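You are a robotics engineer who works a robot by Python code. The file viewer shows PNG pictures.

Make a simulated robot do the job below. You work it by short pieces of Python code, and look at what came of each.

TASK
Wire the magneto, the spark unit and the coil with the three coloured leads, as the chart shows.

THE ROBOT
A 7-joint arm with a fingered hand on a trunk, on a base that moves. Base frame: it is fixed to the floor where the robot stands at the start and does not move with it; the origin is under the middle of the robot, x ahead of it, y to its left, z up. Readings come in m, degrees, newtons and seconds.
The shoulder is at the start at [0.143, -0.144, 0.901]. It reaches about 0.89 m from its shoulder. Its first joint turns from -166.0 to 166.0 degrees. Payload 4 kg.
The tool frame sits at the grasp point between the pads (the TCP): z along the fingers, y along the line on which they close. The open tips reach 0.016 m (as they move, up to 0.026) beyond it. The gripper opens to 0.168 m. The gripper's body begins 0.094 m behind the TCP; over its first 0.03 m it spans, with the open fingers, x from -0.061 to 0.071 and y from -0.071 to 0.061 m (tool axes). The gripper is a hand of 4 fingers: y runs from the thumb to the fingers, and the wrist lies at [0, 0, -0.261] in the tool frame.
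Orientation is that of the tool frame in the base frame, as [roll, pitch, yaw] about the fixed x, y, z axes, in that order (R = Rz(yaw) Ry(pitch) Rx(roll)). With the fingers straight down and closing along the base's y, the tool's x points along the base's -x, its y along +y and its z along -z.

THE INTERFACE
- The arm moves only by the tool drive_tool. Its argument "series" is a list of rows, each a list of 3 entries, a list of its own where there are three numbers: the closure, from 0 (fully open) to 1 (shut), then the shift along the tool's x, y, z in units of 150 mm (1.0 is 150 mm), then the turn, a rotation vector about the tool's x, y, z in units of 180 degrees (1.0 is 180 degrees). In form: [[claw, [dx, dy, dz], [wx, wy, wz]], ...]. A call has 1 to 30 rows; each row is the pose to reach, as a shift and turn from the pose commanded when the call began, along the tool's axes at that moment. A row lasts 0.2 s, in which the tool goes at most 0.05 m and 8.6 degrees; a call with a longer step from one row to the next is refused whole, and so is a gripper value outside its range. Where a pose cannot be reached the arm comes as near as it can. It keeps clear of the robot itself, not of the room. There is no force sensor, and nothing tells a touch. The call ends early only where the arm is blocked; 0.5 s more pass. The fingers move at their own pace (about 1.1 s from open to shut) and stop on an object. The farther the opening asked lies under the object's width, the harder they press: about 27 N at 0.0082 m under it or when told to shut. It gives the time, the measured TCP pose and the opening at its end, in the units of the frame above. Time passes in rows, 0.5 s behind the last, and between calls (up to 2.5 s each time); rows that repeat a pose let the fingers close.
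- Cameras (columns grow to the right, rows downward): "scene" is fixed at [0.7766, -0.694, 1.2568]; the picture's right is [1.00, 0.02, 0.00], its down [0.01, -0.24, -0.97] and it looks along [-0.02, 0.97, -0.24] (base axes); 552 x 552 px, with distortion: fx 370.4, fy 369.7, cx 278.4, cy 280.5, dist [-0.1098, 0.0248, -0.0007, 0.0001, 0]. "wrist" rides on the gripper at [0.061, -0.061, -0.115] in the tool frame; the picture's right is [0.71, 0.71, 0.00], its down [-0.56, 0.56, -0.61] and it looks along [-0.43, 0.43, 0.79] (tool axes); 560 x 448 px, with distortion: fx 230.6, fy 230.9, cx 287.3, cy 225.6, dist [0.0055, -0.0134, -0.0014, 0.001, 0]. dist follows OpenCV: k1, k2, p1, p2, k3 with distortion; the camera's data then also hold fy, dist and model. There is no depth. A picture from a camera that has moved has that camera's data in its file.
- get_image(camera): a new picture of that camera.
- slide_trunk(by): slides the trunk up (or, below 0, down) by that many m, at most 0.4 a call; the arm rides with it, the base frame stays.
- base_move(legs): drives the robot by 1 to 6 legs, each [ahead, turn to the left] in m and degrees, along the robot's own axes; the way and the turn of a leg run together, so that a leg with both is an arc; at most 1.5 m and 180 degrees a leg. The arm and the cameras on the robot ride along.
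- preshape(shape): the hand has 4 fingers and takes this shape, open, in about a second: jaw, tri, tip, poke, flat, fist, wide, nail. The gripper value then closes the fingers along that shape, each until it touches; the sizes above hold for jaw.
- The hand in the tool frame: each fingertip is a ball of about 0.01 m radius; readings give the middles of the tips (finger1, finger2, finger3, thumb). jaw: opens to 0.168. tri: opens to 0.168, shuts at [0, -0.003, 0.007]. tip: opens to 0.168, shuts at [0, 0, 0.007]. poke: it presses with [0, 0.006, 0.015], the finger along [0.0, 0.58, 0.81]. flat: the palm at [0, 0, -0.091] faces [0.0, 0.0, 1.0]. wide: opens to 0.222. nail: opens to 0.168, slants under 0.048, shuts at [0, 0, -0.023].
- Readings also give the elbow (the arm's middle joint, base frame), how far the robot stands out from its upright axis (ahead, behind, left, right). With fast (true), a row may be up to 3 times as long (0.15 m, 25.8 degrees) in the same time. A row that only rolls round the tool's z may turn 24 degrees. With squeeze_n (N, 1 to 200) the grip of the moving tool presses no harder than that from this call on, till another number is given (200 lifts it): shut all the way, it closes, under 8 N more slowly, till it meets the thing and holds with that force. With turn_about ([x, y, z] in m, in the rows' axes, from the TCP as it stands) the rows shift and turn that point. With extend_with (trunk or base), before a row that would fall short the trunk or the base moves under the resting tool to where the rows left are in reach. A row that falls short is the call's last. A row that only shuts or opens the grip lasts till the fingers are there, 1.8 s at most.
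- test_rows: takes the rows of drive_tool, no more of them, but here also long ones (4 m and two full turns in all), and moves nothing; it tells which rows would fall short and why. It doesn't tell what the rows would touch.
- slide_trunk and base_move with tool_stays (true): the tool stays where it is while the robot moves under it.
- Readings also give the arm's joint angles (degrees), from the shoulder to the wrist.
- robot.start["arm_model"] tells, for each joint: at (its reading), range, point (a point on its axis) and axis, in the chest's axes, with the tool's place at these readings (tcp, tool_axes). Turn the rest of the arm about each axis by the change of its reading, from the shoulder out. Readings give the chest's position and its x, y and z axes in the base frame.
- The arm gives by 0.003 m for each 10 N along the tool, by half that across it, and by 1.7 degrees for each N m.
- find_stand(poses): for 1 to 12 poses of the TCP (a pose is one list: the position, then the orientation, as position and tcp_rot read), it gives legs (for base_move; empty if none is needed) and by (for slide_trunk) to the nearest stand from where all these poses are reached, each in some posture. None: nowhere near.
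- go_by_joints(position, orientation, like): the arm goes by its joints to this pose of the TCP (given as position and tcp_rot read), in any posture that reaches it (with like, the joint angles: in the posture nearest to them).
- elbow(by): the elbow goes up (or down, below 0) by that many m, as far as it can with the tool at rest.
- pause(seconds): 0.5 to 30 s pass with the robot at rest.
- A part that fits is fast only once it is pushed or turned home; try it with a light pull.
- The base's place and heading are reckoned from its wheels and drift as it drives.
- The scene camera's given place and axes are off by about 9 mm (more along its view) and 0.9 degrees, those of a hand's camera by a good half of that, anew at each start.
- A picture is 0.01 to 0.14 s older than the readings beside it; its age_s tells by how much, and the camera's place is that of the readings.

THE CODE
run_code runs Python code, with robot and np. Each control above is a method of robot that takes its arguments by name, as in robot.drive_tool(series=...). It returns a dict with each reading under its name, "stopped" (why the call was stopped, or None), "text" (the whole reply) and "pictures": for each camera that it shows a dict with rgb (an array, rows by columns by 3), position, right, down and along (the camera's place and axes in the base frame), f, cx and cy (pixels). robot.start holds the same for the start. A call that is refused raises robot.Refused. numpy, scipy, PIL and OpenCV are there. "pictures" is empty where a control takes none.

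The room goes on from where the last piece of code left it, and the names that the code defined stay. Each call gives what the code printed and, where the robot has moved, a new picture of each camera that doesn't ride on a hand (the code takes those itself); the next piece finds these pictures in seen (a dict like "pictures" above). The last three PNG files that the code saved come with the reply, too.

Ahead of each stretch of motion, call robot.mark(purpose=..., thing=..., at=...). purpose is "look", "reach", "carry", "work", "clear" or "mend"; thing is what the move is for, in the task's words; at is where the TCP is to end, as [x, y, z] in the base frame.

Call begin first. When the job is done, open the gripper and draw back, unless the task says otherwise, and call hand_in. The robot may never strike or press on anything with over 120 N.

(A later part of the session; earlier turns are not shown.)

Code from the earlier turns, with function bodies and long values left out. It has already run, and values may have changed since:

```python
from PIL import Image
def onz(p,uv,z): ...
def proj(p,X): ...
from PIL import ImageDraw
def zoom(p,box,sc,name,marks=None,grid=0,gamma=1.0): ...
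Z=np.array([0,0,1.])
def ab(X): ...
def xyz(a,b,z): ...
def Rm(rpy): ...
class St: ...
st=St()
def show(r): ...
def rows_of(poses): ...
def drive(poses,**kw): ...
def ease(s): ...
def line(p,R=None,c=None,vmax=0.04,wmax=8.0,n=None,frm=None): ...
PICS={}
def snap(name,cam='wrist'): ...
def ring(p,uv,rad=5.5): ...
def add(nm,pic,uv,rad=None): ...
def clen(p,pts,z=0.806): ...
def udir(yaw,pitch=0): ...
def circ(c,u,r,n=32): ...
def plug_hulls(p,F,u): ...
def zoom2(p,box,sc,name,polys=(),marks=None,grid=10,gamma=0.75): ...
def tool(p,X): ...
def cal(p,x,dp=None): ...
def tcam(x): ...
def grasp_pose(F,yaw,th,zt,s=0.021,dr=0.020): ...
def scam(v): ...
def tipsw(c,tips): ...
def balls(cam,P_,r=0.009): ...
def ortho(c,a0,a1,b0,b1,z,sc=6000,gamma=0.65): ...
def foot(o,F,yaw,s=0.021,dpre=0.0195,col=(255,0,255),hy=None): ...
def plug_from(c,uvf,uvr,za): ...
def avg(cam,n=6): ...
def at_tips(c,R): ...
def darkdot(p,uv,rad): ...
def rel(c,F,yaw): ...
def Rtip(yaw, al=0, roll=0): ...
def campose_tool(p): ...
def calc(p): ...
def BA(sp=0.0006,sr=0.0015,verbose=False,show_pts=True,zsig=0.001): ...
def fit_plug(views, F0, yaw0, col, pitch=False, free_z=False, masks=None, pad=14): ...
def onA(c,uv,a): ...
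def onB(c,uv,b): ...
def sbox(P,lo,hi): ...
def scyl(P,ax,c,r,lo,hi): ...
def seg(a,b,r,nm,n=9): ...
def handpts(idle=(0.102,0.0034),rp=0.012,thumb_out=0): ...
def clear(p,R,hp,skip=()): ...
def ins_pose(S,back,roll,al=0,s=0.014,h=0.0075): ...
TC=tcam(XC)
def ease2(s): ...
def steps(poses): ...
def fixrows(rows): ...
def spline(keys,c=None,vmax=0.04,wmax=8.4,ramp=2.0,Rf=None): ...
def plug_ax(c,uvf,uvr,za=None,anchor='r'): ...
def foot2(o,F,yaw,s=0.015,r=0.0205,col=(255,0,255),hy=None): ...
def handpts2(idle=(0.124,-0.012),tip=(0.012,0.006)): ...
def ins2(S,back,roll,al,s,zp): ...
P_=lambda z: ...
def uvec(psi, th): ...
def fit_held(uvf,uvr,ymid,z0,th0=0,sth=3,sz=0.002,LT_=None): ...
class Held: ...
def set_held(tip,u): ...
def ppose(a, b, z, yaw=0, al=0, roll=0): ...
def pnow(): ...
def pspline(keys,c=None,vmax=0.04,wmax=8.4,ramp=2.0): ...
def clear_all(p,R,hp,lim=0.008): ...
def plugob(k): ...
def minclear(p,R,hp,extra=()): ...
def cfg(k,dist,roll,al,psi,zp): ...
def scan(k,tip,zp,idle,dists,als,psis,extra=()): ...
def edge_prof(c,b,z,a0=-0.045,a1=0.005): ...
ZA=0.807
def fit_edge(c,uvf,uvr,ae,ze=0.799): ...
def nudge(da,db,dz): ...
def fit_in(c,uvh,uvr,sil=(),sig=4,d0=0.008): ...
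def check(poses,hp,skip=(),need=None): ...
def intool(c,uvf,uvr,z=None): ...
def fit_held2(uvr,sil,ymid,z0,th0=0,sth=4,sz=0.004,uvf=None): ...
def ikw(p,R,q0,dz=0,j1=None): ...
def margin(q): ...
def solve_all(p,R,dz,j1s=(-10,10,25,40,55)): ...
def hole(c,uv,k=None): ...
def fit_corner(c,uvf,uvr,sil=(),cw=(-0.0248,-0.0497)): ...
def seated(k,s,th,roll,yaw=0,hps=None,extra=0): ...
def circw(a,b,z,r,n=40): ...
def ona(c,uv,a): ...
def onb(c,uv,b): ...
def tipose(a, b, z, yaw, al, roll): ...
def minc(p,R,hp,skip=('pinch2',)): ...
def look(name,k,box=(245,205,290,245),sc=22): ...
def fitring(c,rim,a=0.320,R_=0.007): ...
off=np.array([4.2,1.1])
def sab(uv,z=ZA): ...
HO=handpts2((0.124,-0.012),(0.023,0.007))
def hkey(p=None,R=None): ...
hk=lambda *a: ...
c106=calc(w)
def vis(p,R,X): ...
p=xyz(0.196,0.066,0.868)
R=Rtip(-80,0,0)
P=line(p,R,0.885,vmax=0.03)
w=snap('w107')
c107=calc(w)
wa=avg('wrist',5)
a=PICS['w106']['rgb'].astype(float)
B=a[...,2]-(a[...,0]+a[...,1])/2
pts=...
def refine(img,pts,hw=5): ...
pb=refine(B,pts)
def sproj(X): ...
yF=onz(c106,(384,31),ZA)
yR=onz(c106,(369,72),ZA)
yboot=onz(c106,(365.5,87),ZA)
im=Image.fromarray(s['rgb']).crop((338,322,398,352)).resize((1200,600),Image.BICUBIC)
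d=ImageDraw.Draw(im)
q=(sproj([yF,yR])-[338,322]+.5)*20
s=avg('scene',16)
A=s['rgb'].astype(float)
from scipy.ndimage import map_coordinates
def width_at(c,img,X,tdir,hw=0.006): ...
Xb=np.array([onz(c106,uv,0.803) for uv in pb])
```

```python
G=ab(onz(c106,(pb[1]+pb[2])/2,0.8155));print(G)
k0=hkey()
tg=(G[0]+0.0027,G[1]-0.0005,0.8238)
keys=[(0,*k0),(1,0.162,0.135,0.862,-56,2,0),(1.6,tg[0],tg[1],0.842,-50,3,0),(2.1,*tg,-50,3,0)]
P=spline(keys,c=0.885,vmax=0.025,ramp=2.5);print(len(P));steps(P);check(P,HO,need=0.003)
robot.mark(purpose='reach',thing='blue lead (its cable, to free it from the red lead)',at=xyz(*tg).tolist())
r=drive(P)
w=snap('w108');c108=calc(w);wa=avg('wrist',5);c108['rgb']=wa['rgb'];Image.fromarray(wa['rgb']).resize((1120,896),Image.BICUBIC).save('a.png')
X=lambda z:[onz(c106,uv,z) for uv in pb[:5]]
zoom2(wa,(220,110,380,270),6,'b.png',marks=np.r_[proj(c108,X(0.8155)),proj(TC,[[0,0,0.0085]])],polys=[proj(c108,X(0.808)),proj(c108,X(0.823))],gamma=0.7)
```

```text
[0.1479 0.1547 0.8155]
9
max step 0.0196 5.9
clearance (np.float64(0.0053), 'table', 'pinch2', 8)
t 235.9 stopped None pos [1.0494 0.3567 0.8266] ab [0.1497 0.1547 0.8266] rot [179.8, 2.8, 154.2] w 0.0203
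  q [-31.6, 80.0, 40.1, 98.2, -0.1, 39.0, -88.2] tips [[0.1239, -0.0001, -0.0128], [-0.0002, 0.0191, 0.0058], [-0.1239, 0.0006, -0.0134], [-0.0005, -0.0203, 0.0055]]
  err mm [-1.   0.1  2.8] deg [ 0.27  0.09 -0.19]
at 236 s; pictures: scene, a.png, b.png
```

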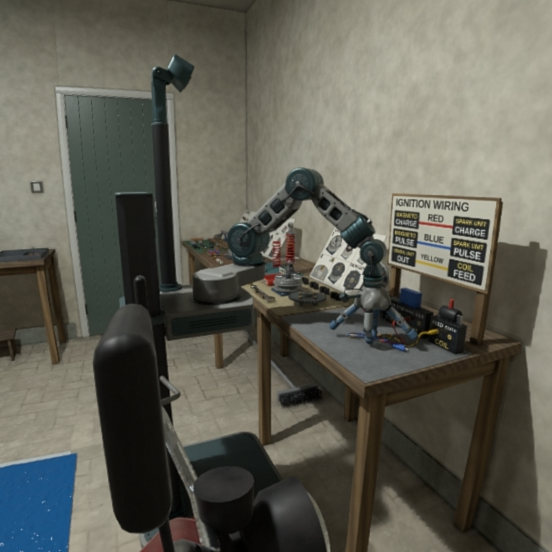

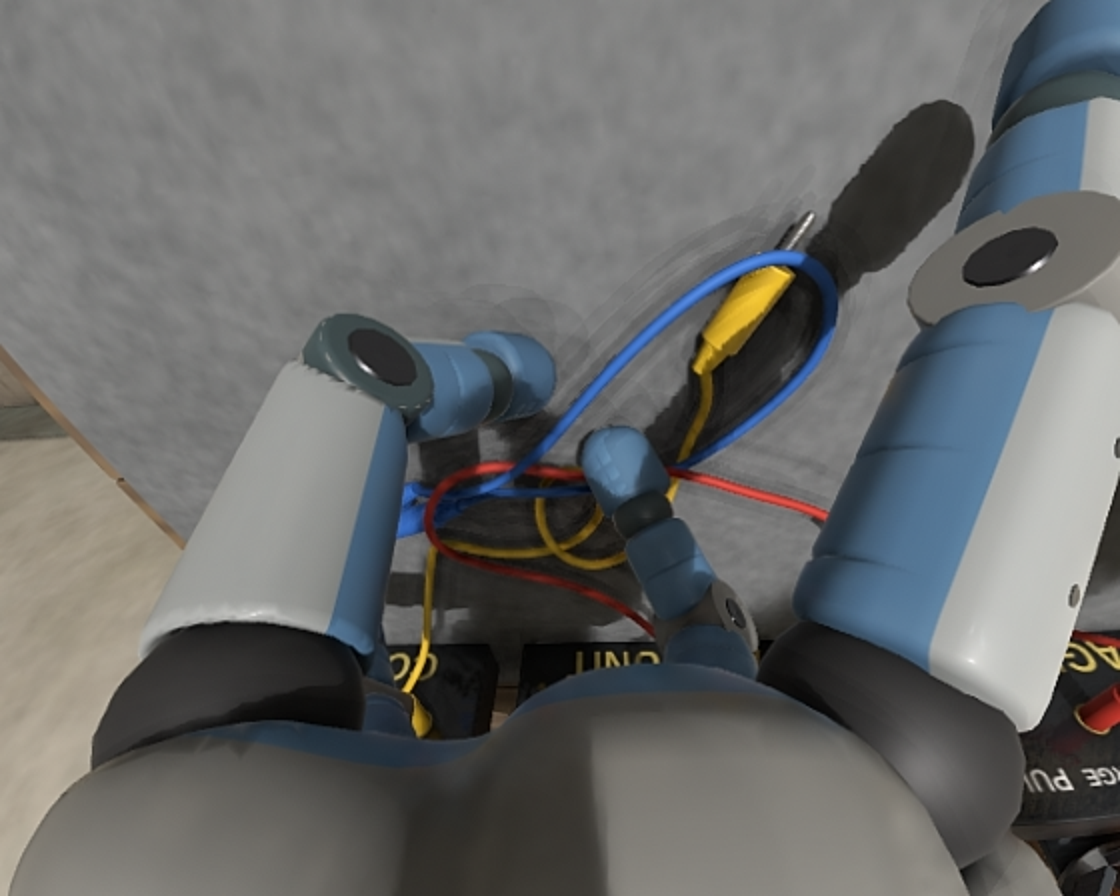

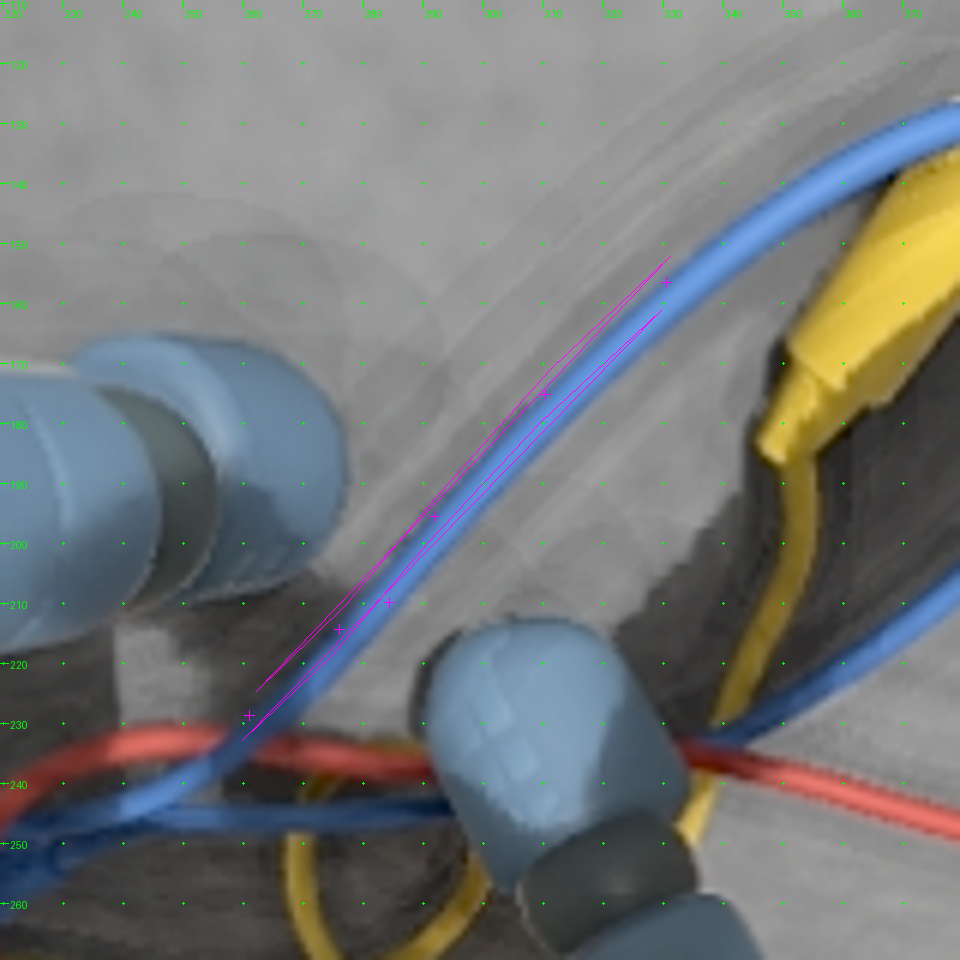

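```python
print(ab(onz(c106,(365.3,87),ZA)),ab(onz(c108,(348.5,185.3),ZA)))
zoom(wa,(330,95,430,200),8,'a.png',grid=10,gamma=0.8)
a8=wa['rgb'].astype(float);B8=a8[...,2]-(a8[...,0]+a8[...,1])/2
def cen(img,p,t,hw=6):
    t=np.array(t,float);t/=np.linalg.norm(t);n=np.array([-t[1],t[0]]);ss=np.linspace(-hw,hw,49);v=map_coordinates(img,[p[1]+ss*n[1],p[0]+ss*n[0]],order=1);wv=np.clip(v-0.4*v.max(),0,None);return np.array(p)+n*(wv@ss)/wv.sum()
p8=[cen(B8,p,(1,-1.1)) for p in [(277,217),(285,207.5),(294,196),(312,176),(331,157)]]
p6=[cen(B,p,(0.4,-1)) for p in pb[:6]]
print(np.round(p8,1),np.round(p6,1))
from scipy.optimize import brentq
def zcross(uv,dxy=np.zeros(3)):
    def g(z):
        Q=np.array([ab(onz(c106,p,z)) for p in p6]);q=ab(onz(c108,uv,z))+dxy;return q[0]-np.interp(q[1],Q[:,1],Q[:,0])
    return brentq(g,0.78,0.86)
dy=ab(onz(c106,(365.3,87),ZA))-ab(onz(c108,(348.5,185.3),ZA))
print([round(zcross(p),4) for p in p8],[round(zcross(p,dy),4) for p in p8])
```

```text
[0.1401 0.1974 0.807 ] [0.1416 0.1958 0.807 ]
[[277.2 217.1]
 [285.1 207.6]
 [294.6 196.5]
 [313.  176.9]
 [332.7 158.5]] [[300.8 151.1]
 [310.2 132.7]
 [319.4 109.8]
 [330.3  85.1]
 [342.4  62.2]
 [356.4  41.3]]
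[0.8254, 0.8248, 0.824, 0.8234, 0.822] [0.8267, 0.8261, 0.8248, 0.8233, 0.821]
at 236 s; pictures: a.png
```

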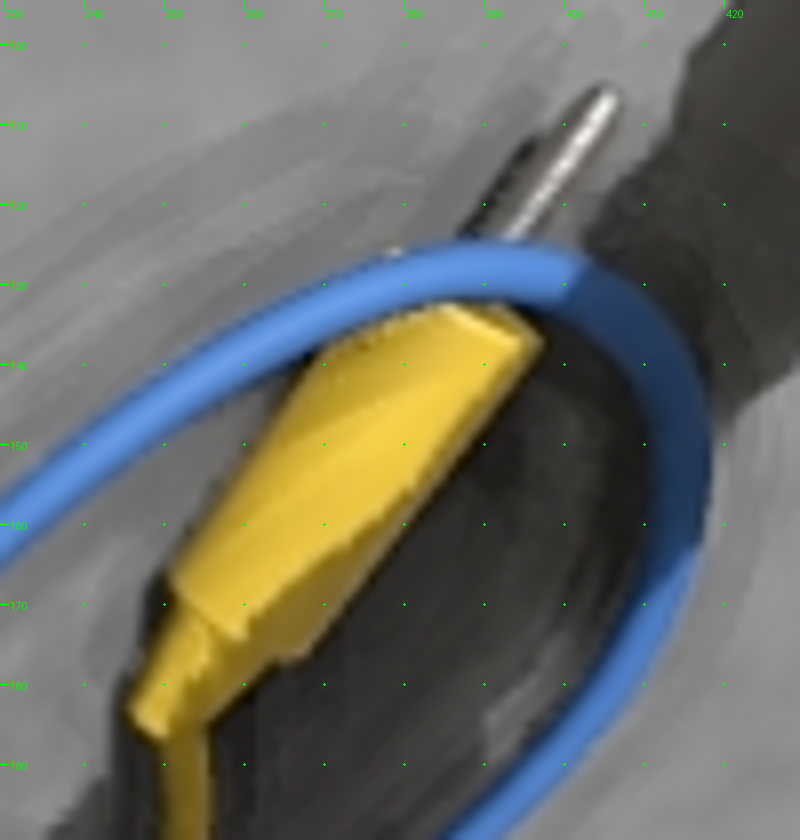

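```python
s=avg('scene',16)
tipsw=np.array(st.last['position'])+np.array(st.last['fingertips'])@Rm(st.last['tcp_rot']).T
box=(325,312,405,357);sc=14
def ov(name,lines=True):
    im=Image.fromarray((255*(s['rgb']/255.)**0.7).astype(np.uint8)).crop(box).resize(((box[2]-box[0])*sc,(box[3]-box[1])*sc),Image.BICUBIC);d=ImageDraw.Draw(im)
    if lines:
        for z,col in ((0.8155,(255,0,255)),(0.824,(0,255,0))):
            q=(sproj([onz(c106,uv,z) for uv in pb[:8]])-box[:2]+.5)*sc;d.line([tuple(x) for x in q],fill=col)
        for t in tipsw:
            q=(sproj(t)[0]-box[:2]+.5)*sc;rr=0.01*370/np.linalg.norm(t-s['position'])*sc*1.05;d.ellipse([q[0]-rr,q[1]-rr,q[0]+rr,q[1]+rr],outline=(255,255,0))
        q=(sproj([yF,yR])-box[:2]+.5)*sc;d.line([tuple(x) for x in q],fill=(255,0,0),width=2)
        q=(sproj([xyz(0.187,0.082,ZA),xyz(0.2,0.06,ZA)])-box[:2]+.5)*sc;d.line([tuple(x) for x in q],fill=(255,0,0),width=2)
    im.save(name)
ov('a.png');ov('b.png',False)
```

```text
at 236 s; pictures: a.png, b.png
```

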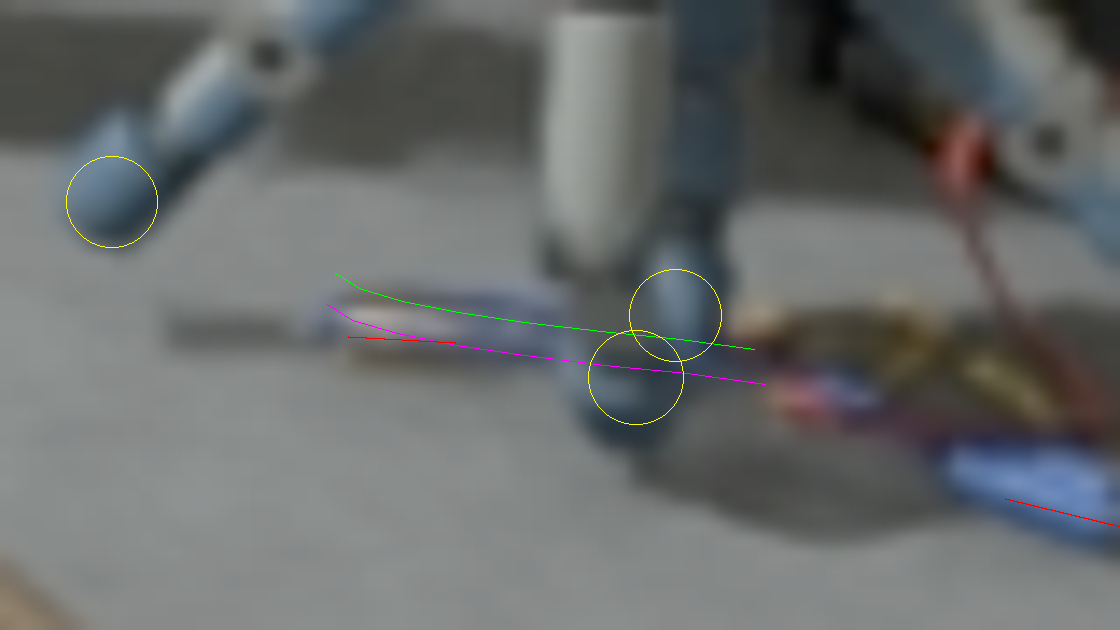

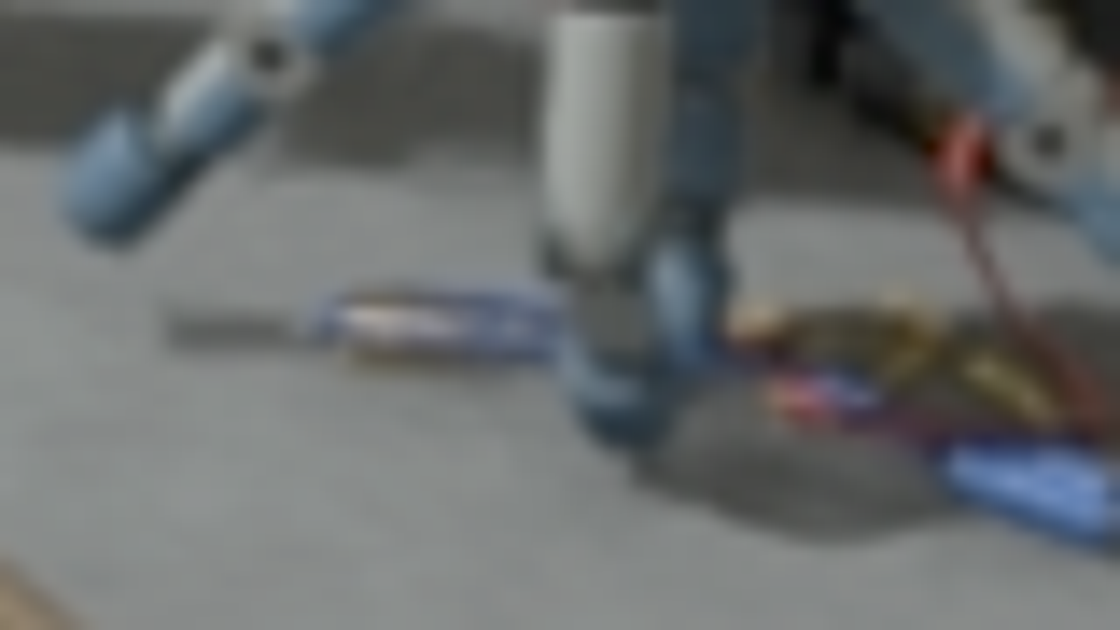

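```python
p1=nudge(0,0,-0.0025)
r=drive([(p1,st.R,0.885),(p1,st.R,1.0),(p1,st.R,1.0)],squeeze_n=10)
w=snap('w109');c109=calc(w);zoom(w,(220,110,380,270),6,'a.png',gamma=0.7,grid=10)
```

```text
t 237.5 stopped None pos [1.0474 0.3578 0.823 ] ab [0.1483 0.1565 0.823 ] rot [179.8, 2.8, 154.2] w 0.0
  q [-31.6, 79.9, 40.4, 98.2, -0.1, 38.6, -88.1] tips [[0.1206, -0.0003, -0.01], [-0.0001, 0.0079, 0.0081], [-0.1209, 0.0004, -0.0099], [-0.0003, -0.0073, 0.0076]]
  err mm [-3.   1.2  1.7] deg [ 0.27  0.09 -0.19]
at 237 s; pictures: scene, a.png
```

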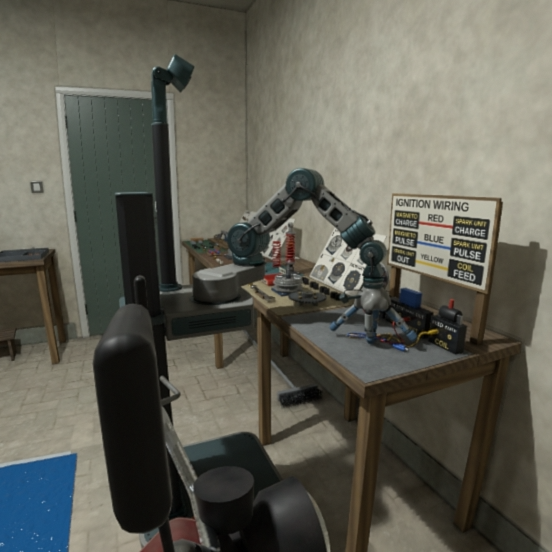

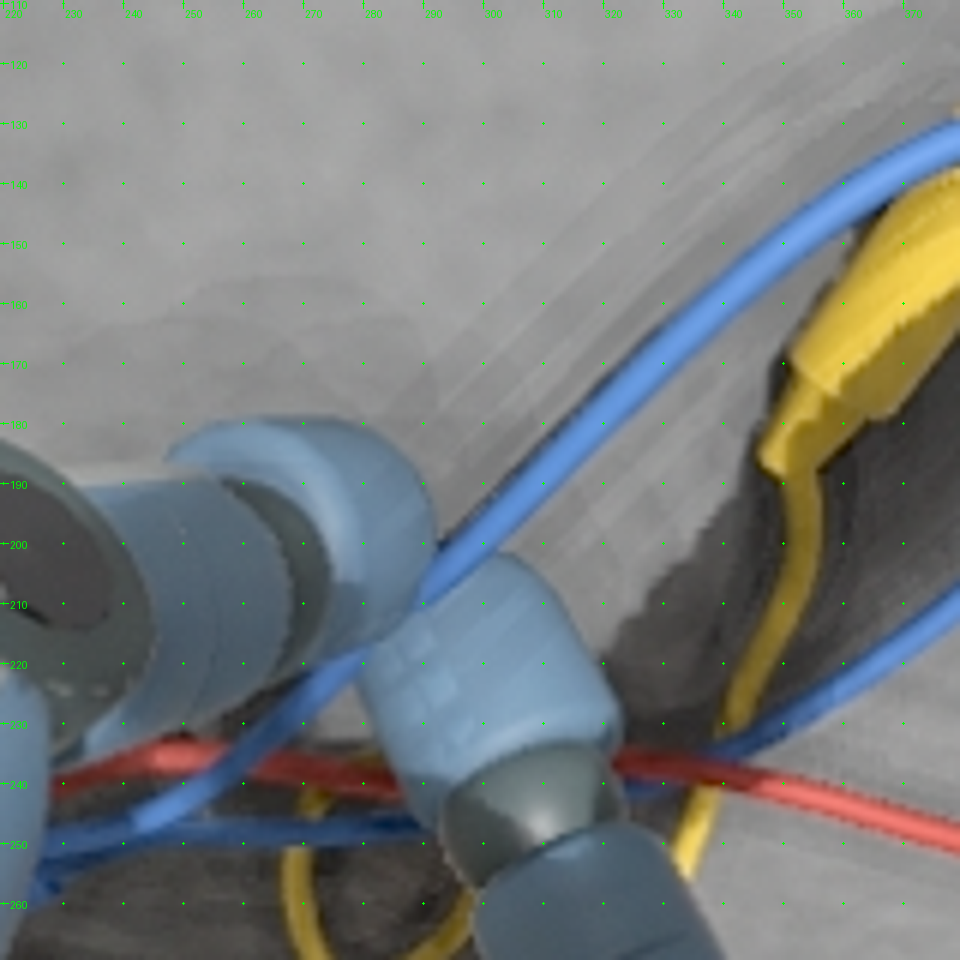

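```python
k0=hkey()
keys=[(0,*k0),(0.7,0.138,0.165,0.855,-50,2,0),(1.5,0.112,0.175,0.90,-54,0,0),(2.3,0.092,0.155,0.945,-68,0,0)]
P=spline(keys,c=1.0,vmax=0.016,ramp=2.5);print(len(P));steps(P)
t=robot.test_rows(series=fixrows(rows_of(P)));print(t['text'][:100]);assert 'every row' in t['text']
robot.mark(purpose='carry',thing='blue lead (draw it free of the red lead)',at=xyz(0.09,0.065,0.83).tolist())
r=drive(P)
w=snap('w110');c110=calc(w);Image.fromarray(w['rgb']).resize((1120,896),Image.BICUBIC).save('a.png')
s=avg('scene',6);zoom(s,(320,270,460,380),7,'b.png',gamma=0.7)
```

```text
12
max step 0.0153 4.2
every row is in reach
fingertips at the last pose, as now bent (base frame): [[0.907, 0.417, 0.956],
t 240.3 stopped None pos [0.9946 0.3334 0.9467] ab [0.0901 0.1561 0.9467] rot [-179.6, -0.2, 136.1] w 0.0
  q [-33.5, 87.8, 22.9, 99.3, 0.7, 58.1, -76.6] tips [[0.0969, -0.0007, 0.0053], [-0.0001, 0.0079, 0.0081], [-0.0974, -0.0005, 0.0055], [0.0001, -0.0059, 0.0083]]
  err mm [-2.2  0.2  1.7] deg [-0.15  0.42 -0.3 ]
at 241 s; pictures: scene, a.png, b.png
```

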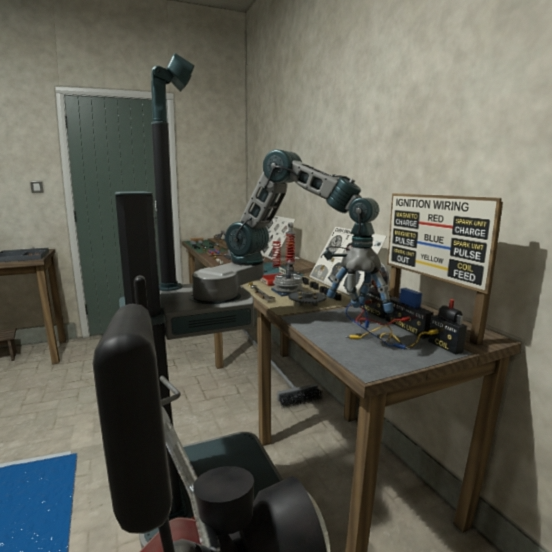

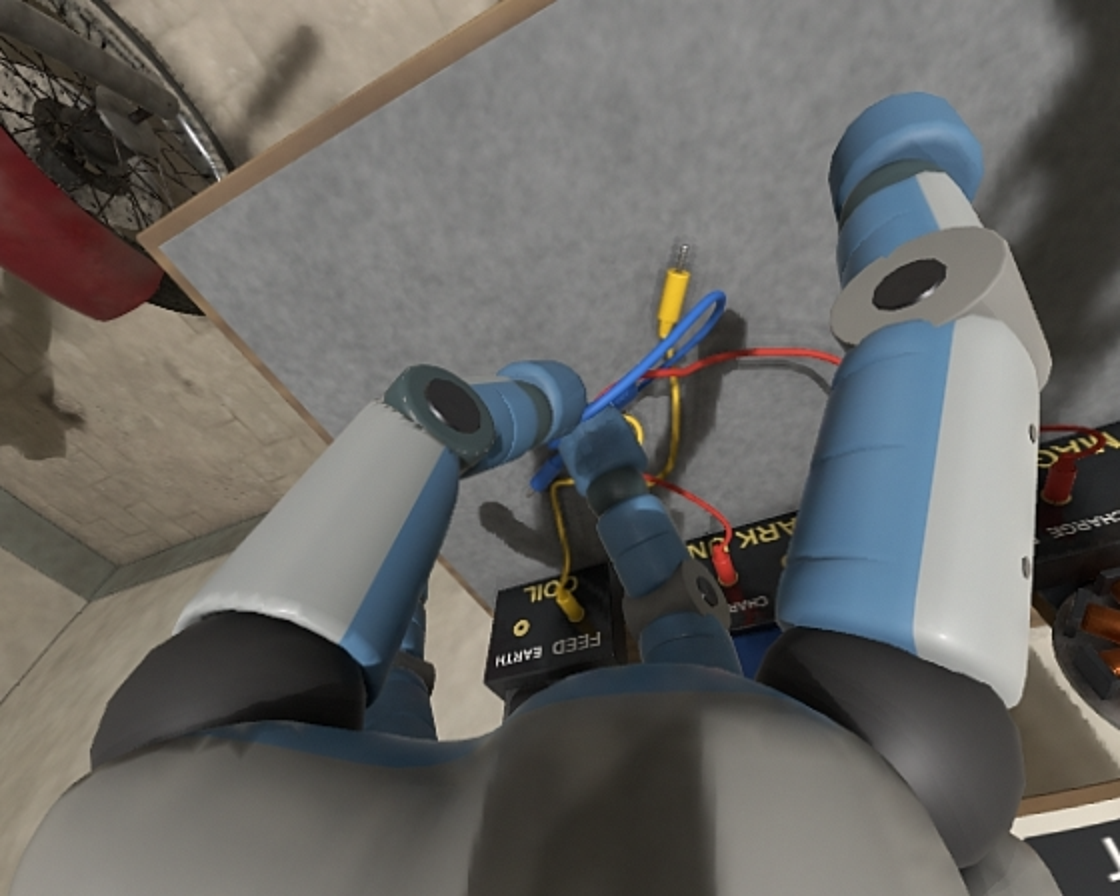

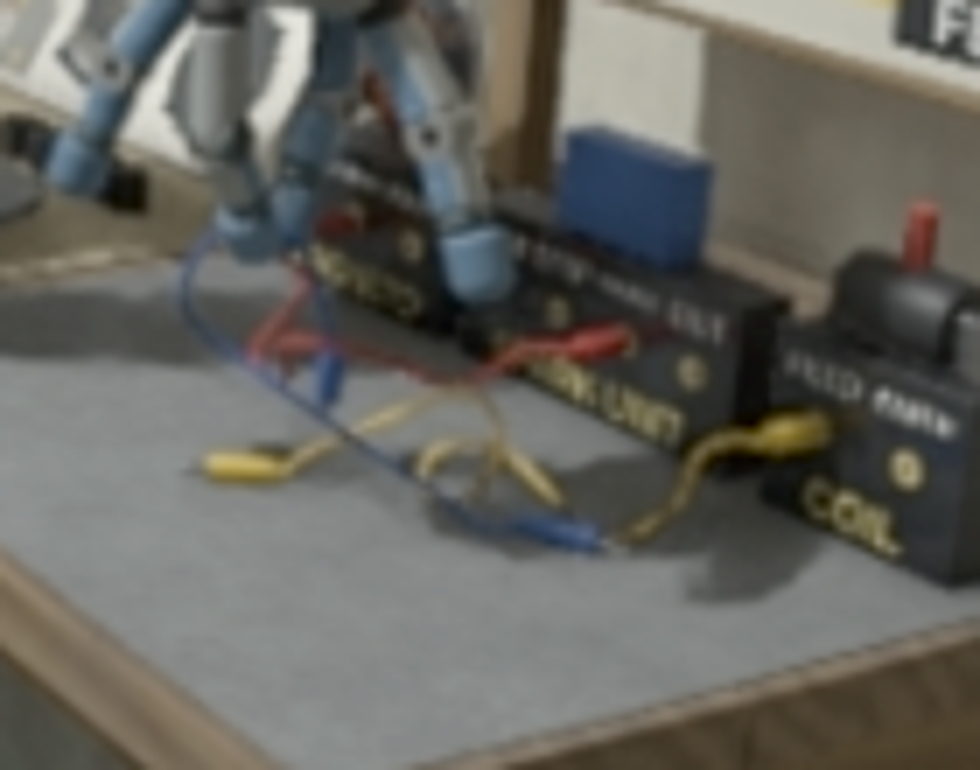

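```python
s=avg('scene',16);zoom(s,(338,295,418,355),13,'a.png',gamma=0.7,grid=10)
wa=avg('wrist',6);zoom(wa,(250,110,430,290),6,'b.png',gamma=0.7,grid=10)
print(ab(c110['position']))
```

```text
[0.0162 0.1897 1.0587]
at 241 s; pictures: a.png, b.png
```

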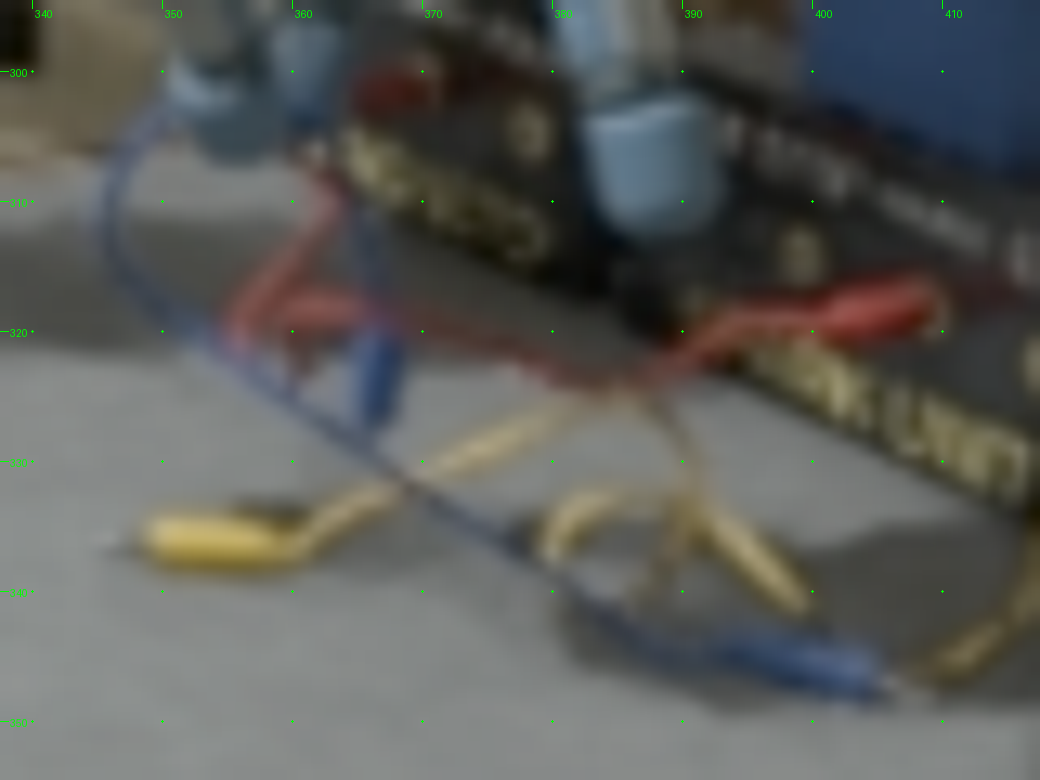

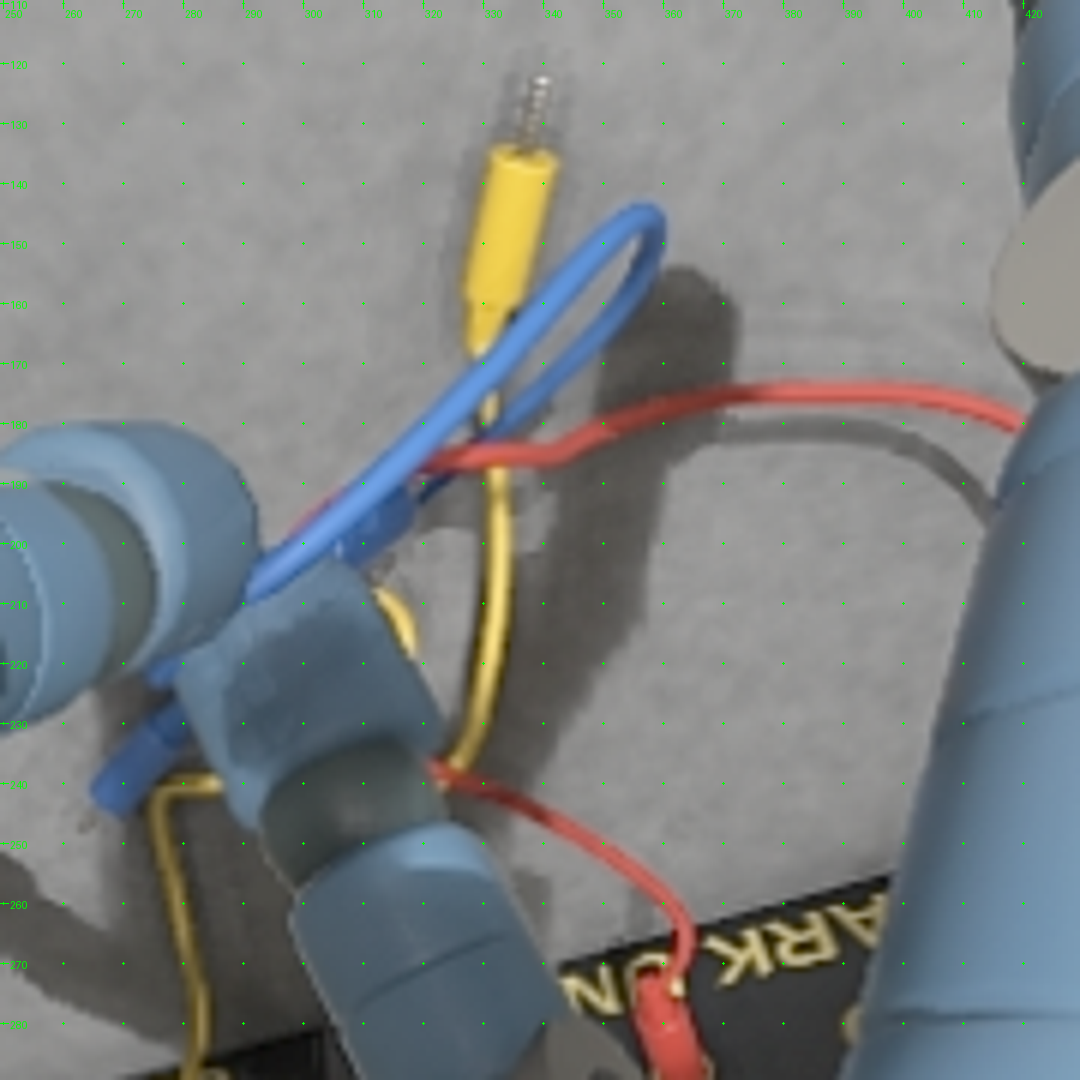

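```python
box=(338,295,418,355);sc=13
im=Image.fromarray((255*(s['rgb']/255.)**0.7).astype(np.uint8)).crop(box).resize(((box[2]-box[0])*sc,(box[3]-box[1])*sc),Image.BICUBIC);d=ImageDraw.Draw(im)
off2=off+[0,0.7]
for nm,uv in dict(r418=(418,180),r390=(390,174),r365=(365,177),r342=(342,185),r322=(322,187),r302=(302,195),rs=(325,238),A=(311,197),Bx=(332,181)).items():
    zs=np.arange(0.80,0.93,0.02);X=np.array([onz(c110,uv,z) for z in zs]);q=(proj(s,X)-off2-box[:2]+.5)*sc
    d.line([tuple(x) for x in q],fill=(0,255,0))
    for x,z in zip(q,zs): d.ellipse([x[0]-2,x[1]-2,x[0]+2,x[1]+2],fill=(255,255,0))
    d.text(tuple(q[0]+[-10,4]),nm,fill=(255,255,0))
    print(nm,[np.round(ab(x),3).tolist() for x in X[::2]])
im.save('a.png')
```

```text
r418 [[0.198, 0.285, 0.8], [0.17, 0.27, 0.84], [0.142, 0.256, 0.88], [0.114, 0.241, 0.92]]
r390 [[0.176, 0.255, 0.8], [0.151, 0.245, 0.84], [0.127, 0.235, 0.88], [0.102, 0.225, 0.92]]
r365 [[0.168, 0.226, 0.8], [0.145, 0.221, 0.84], [0.121, 0.215, 0.88], [0.098, 0.209, 0.92]]
r342 [[0.168, 0.198, 0.8], [0.144, 0.197, 0.84], [0.121, 0.195, 0.88], [0.097, 0.194, 0.92]]
r322 [[0.16, 0.174, 0.8], [0.138, 0.177, 0.84], [0.116, 0.179, 0.88], [0.094, 0.181, 0.92]]
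r302 [[0.161, 0.147, 0.8], [0.139, 0.154, 0.84], [0.116, 0.16, 0.88], [0.094, 0.167, 0.92]]
rs [[0.243, 0.152, 0.8], [0.208, 0.158, 0.84], [0.173, 0.164, 0.88], [0.138, 0.169, 0.92]]
A [[0.169, 0.157, 0.8], [0.145, 0.162, 0.84], [0.121, 0.167, 0.88], [0.098, 0.172, 0.92]]
Bx [[0.157, 0.188, 0.8], [0.136, 0.188, 0.84], [0.114, 0.189, 0.88], [0.092, 0.189, 0.92]]
at 241 s; pictures: a.png
```

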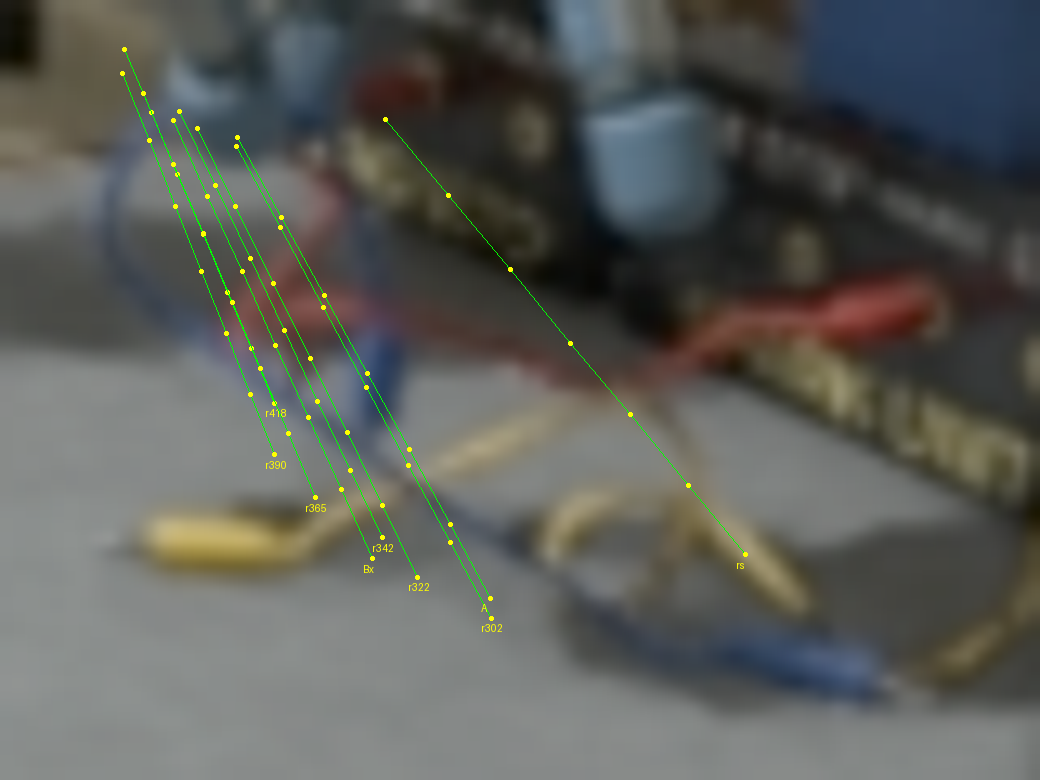

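```python
k0=hkey()
keys=[(0,*k0),(1,0.090,0.150,0.912,-68,0,0),(1.8,0.078,0.132,0.882,-68,0,0)]
P=spline(keys,c=1.0,vmax=0.016,ramp=2.0);print(len(P));steps(P)
robot.mark(purpose='mend',thing='blue lead (unhook the red cable from its plug)',at=xyz(0.078,0.132,0.882).tolist())
r=drive(P)
w=snap('w111');c111=calc(w);wa=avg('wrist',4);Image.fromarray(wa['rgb']).resize((1120,896),Image.BICUBIC).save('a.png')
s=avg('scene',12);zoom(s,(335,300,425,365),11,'b.png',gamma=0.7,grid=10)
```

```text
7
max step 0.0142 0.0
t 242.9 stopped None pos [0.9906 0.3065 0.8824] ab [0.0754 0.1333 0.8824] rot [-179.9, 0.1, 136.1] w 0.0
  q [-31.2, 89.4, 30.4, 101.9, 0.1, 47.7, -80.1] tips [[0.0969, -0.0007, 0.0053], [-0.0001, 0.0079, 0.0081], [-0.0974, -0.0005, 0.0055], [0.0001, -0.0059, 0.0083]]
  err mm [-2.9  0.1  0.4] deg [-0.14 -0.   -0.3 ]
at 243 s; pictures: scene, a.png, b.png
```

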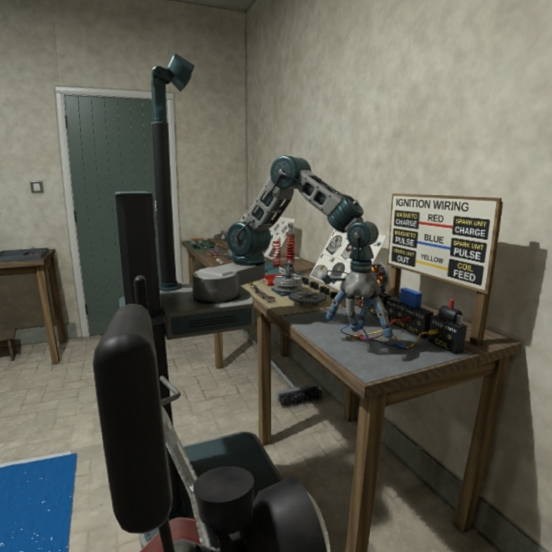

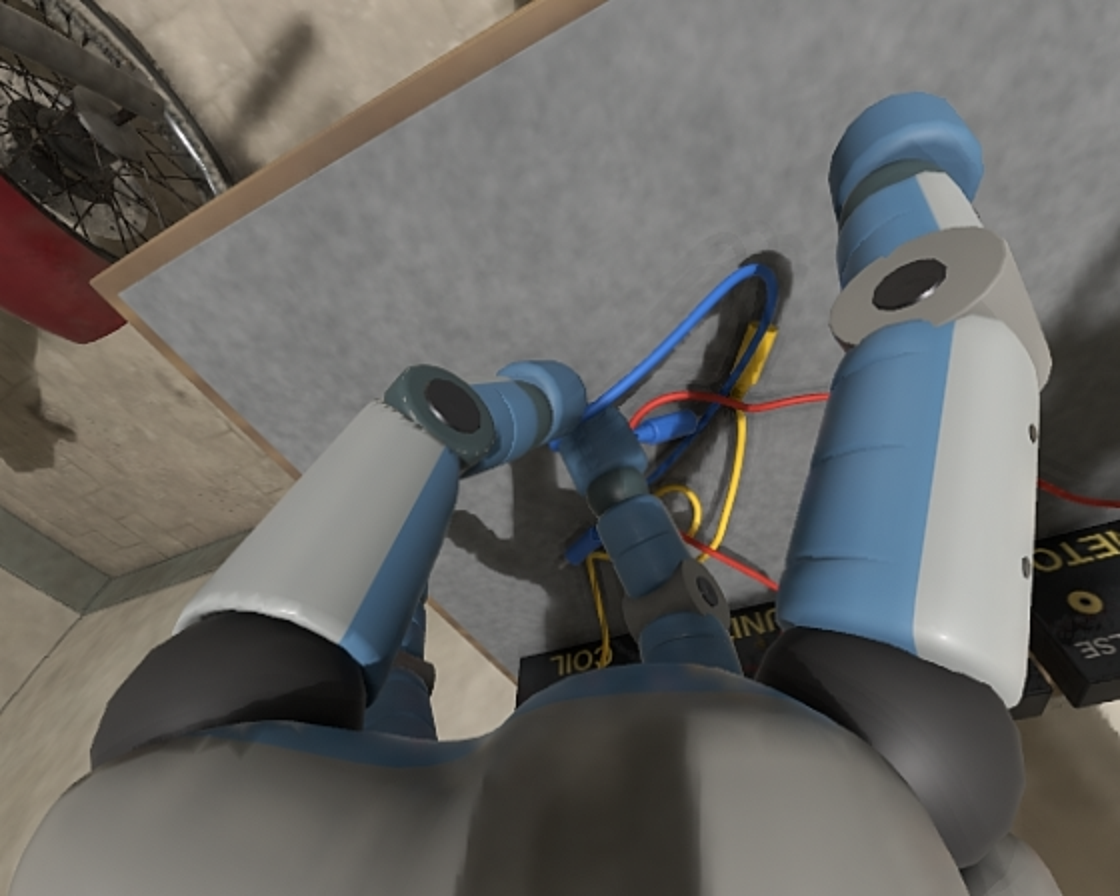

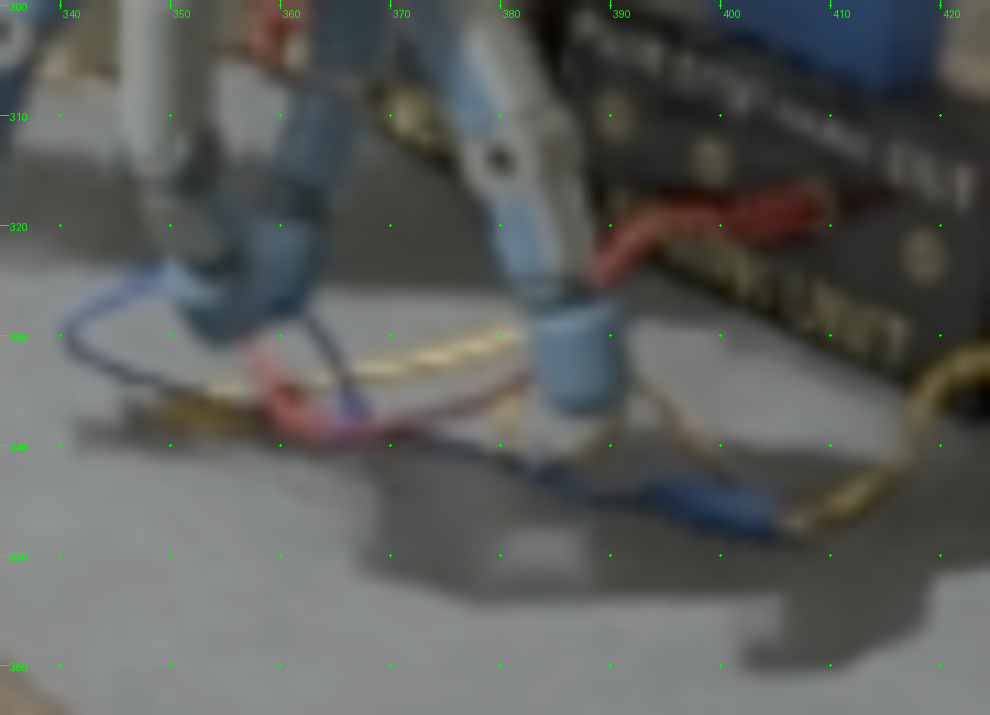

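```python
wa=avg('wrist',8);zoom(wa,(270,150,410,290),7,'a.png',gamma=0.65,grid=10)
box=(335,315,405,355);sc=14
im=Image.fromarray((255*(s['rgb']/255.)**0.7).astype(np.uint8)).crop(box).resize(((box[2]-box[0])*sc,(box[3]-box[1])*sc),Image.BICUBIC);d=ImageDraw.Draw(im)
for nm,uv in dict(r400=(400,200),r372=(372,203),r345=(345,197),r325=(325,203),r317=(317,212),Afront=(346,211),Arim=(328,216),Aboot=(320,218)).items():
    zs=np.arange(0.80,0.861,0.01);X=np.array([onz(c111,uv,z) for z in zs]);q=(proj(s,X)-off2-box[:2]+.5)*sc
    d.line([tuple(x) for x in q],fill=(0,255,0))
    for x,z in zip(q,zs): d.ellipse([x[0]-2,x[1]-2,x[0]+2,x[1]+2],fill=(255,255,0))
    d.text(tuple(q[0]+[-10,4]),nm,fill=(255,255,0))
    print(nm,[np.round(ab(x),3).tolist() for x in X[::2]])
im.save('b.png')
```

```text
r400 [[0.155, 0.222, 0.8], [0.139, 0.216, 0.82], [0.124, 0.211, 0.84], [0.108, 0.205, 0.86]]
r372 [[0.148, 0.196, 0.8], [0.133, 0.193, 0.82], [0.118, 0.19, 0.84], [0.103, 0.187, 0.86]]
r345 [[0.131, 0.173, 0.8], [0.117, 0.173, 0.82], [0.104, 0.172, 0.84], [0.091, 0.171, 0.86]]
r325 [[0.13, 0.153, 0.8], [0.116, 0.155, 0.82], [0.103, 0.156, 0.84], [0.09, 0.158, 0.86]]
r317 [[0.137, 0.142, 0.8], [0.123, 0.145, 0.82], [0.109, 0.148, 0.84], [0.095, 0.15, 0.86]]
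Afront [[0.147, 0.17, 0.8], [0.132, 0.17, 0.82], [0.117, 0.169, 0.84], [0.102, 0.169, 0.86]]
Arim [[0.146, 0.151, 0.8], [0.131, 0.153, 0.82], [0.116, 0.155, 0.84], [0.101, 0.156, 0.86]]
Aboot [[0.145, 0.143, 0.8], [0.13, 0.145, 0.82], [0.116, 0.148, 0.84], [0.101, 0.15, 0.86]]
at 243 s; pictures: a.png, b.png
```

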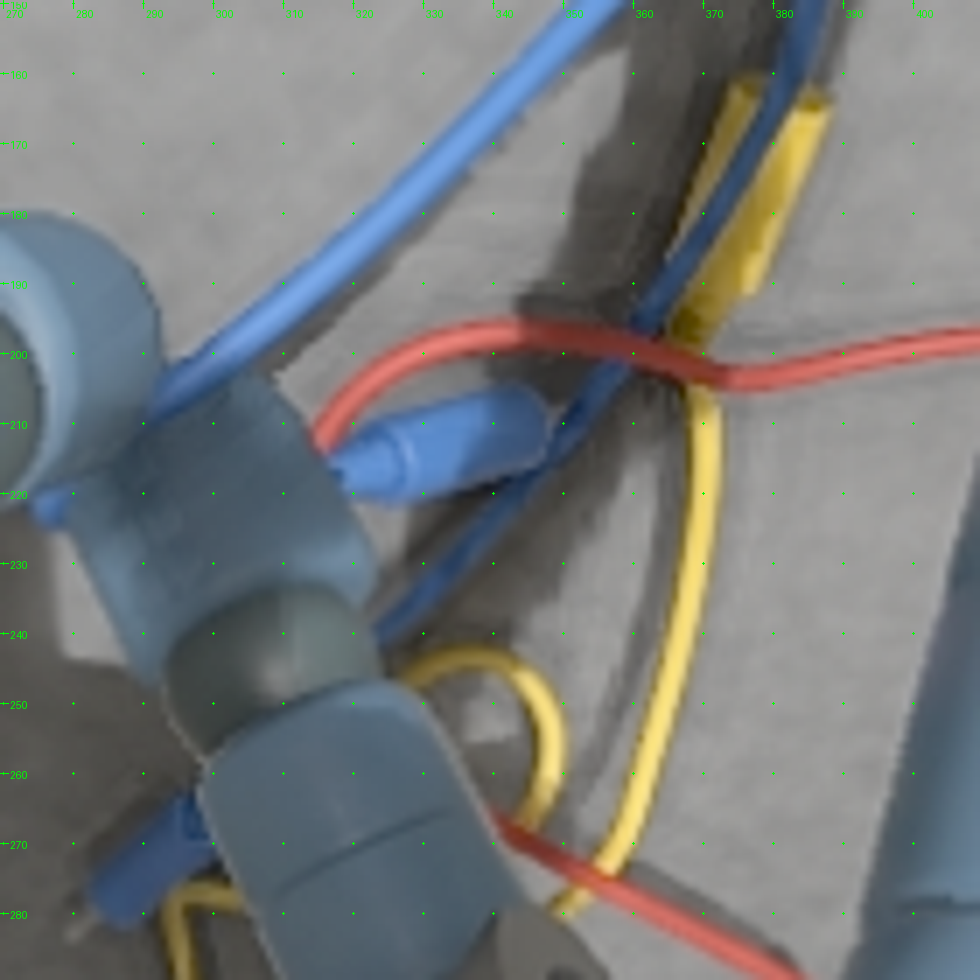

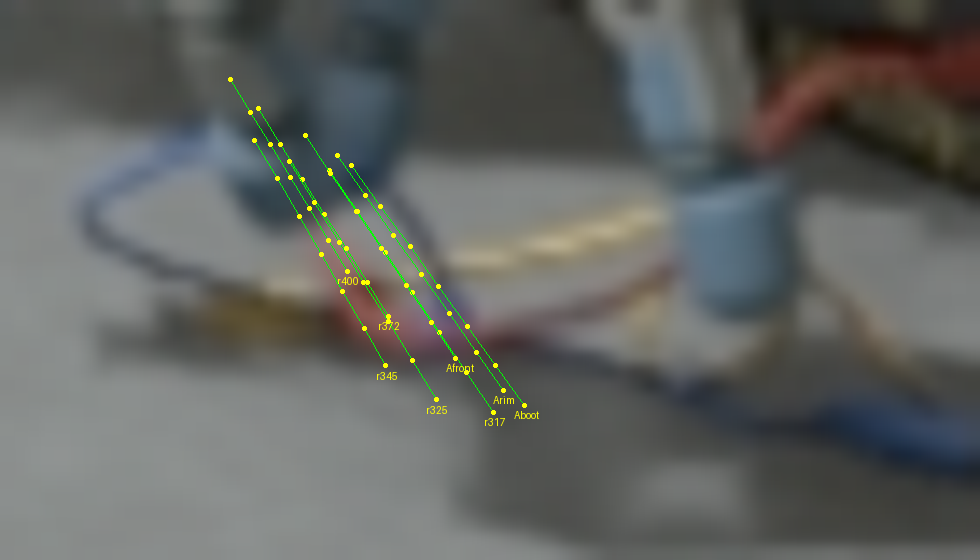

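```python
k0=hkey()
keys=[(0,*k0),(1,0.106,0.163,0.912,-68,0,0),(2,0.116,0.172,0.952,-70,0,0)]
P=spline(keys,c=1.0,vmax=0.02,ramp=2.0);print(len(P));steps(P)
robot.mark(purpose='carry',thing='blue lead, first plug (to free mat near the bench corner)',at=xyz(0.10,0.08,0.83).tolist())
r=drive(P)
w=snap('w112');c112=calc(w);wa=avg('wrist',4);zoom(wa,(230,110,430,310),5,'a.png',gamma=0.65,grid=10)
s=avg('scene',12);zoom(s,(335,290,425,365),11,'b.png',gamma=0.7,grid=10)
```

```text
7
max step 0.0189 0.9
t 244.8 stopped None pos [1.0099 0.3585 0.9522] ab [0.1144 0.1726 0.9522] rot [-179.8, 0.2, 134.2] w 0.0
  q [-33.3, 83.5, 22.2, 99.0, 0.3, 58.8, -70.3] tips [[0.0969, -0.0007, 0.0053], [-0.0001, 0.0079, 0.0081], [-0.0974, -0.0005, 0.0055], [0.0001, -0.0059, 0.0083]]
  err mm [-1.7 -0.1  0.2] deg [-0.28  0.   -0.2 ]
at 245 s; pictures: scene, a.png, b.png
```

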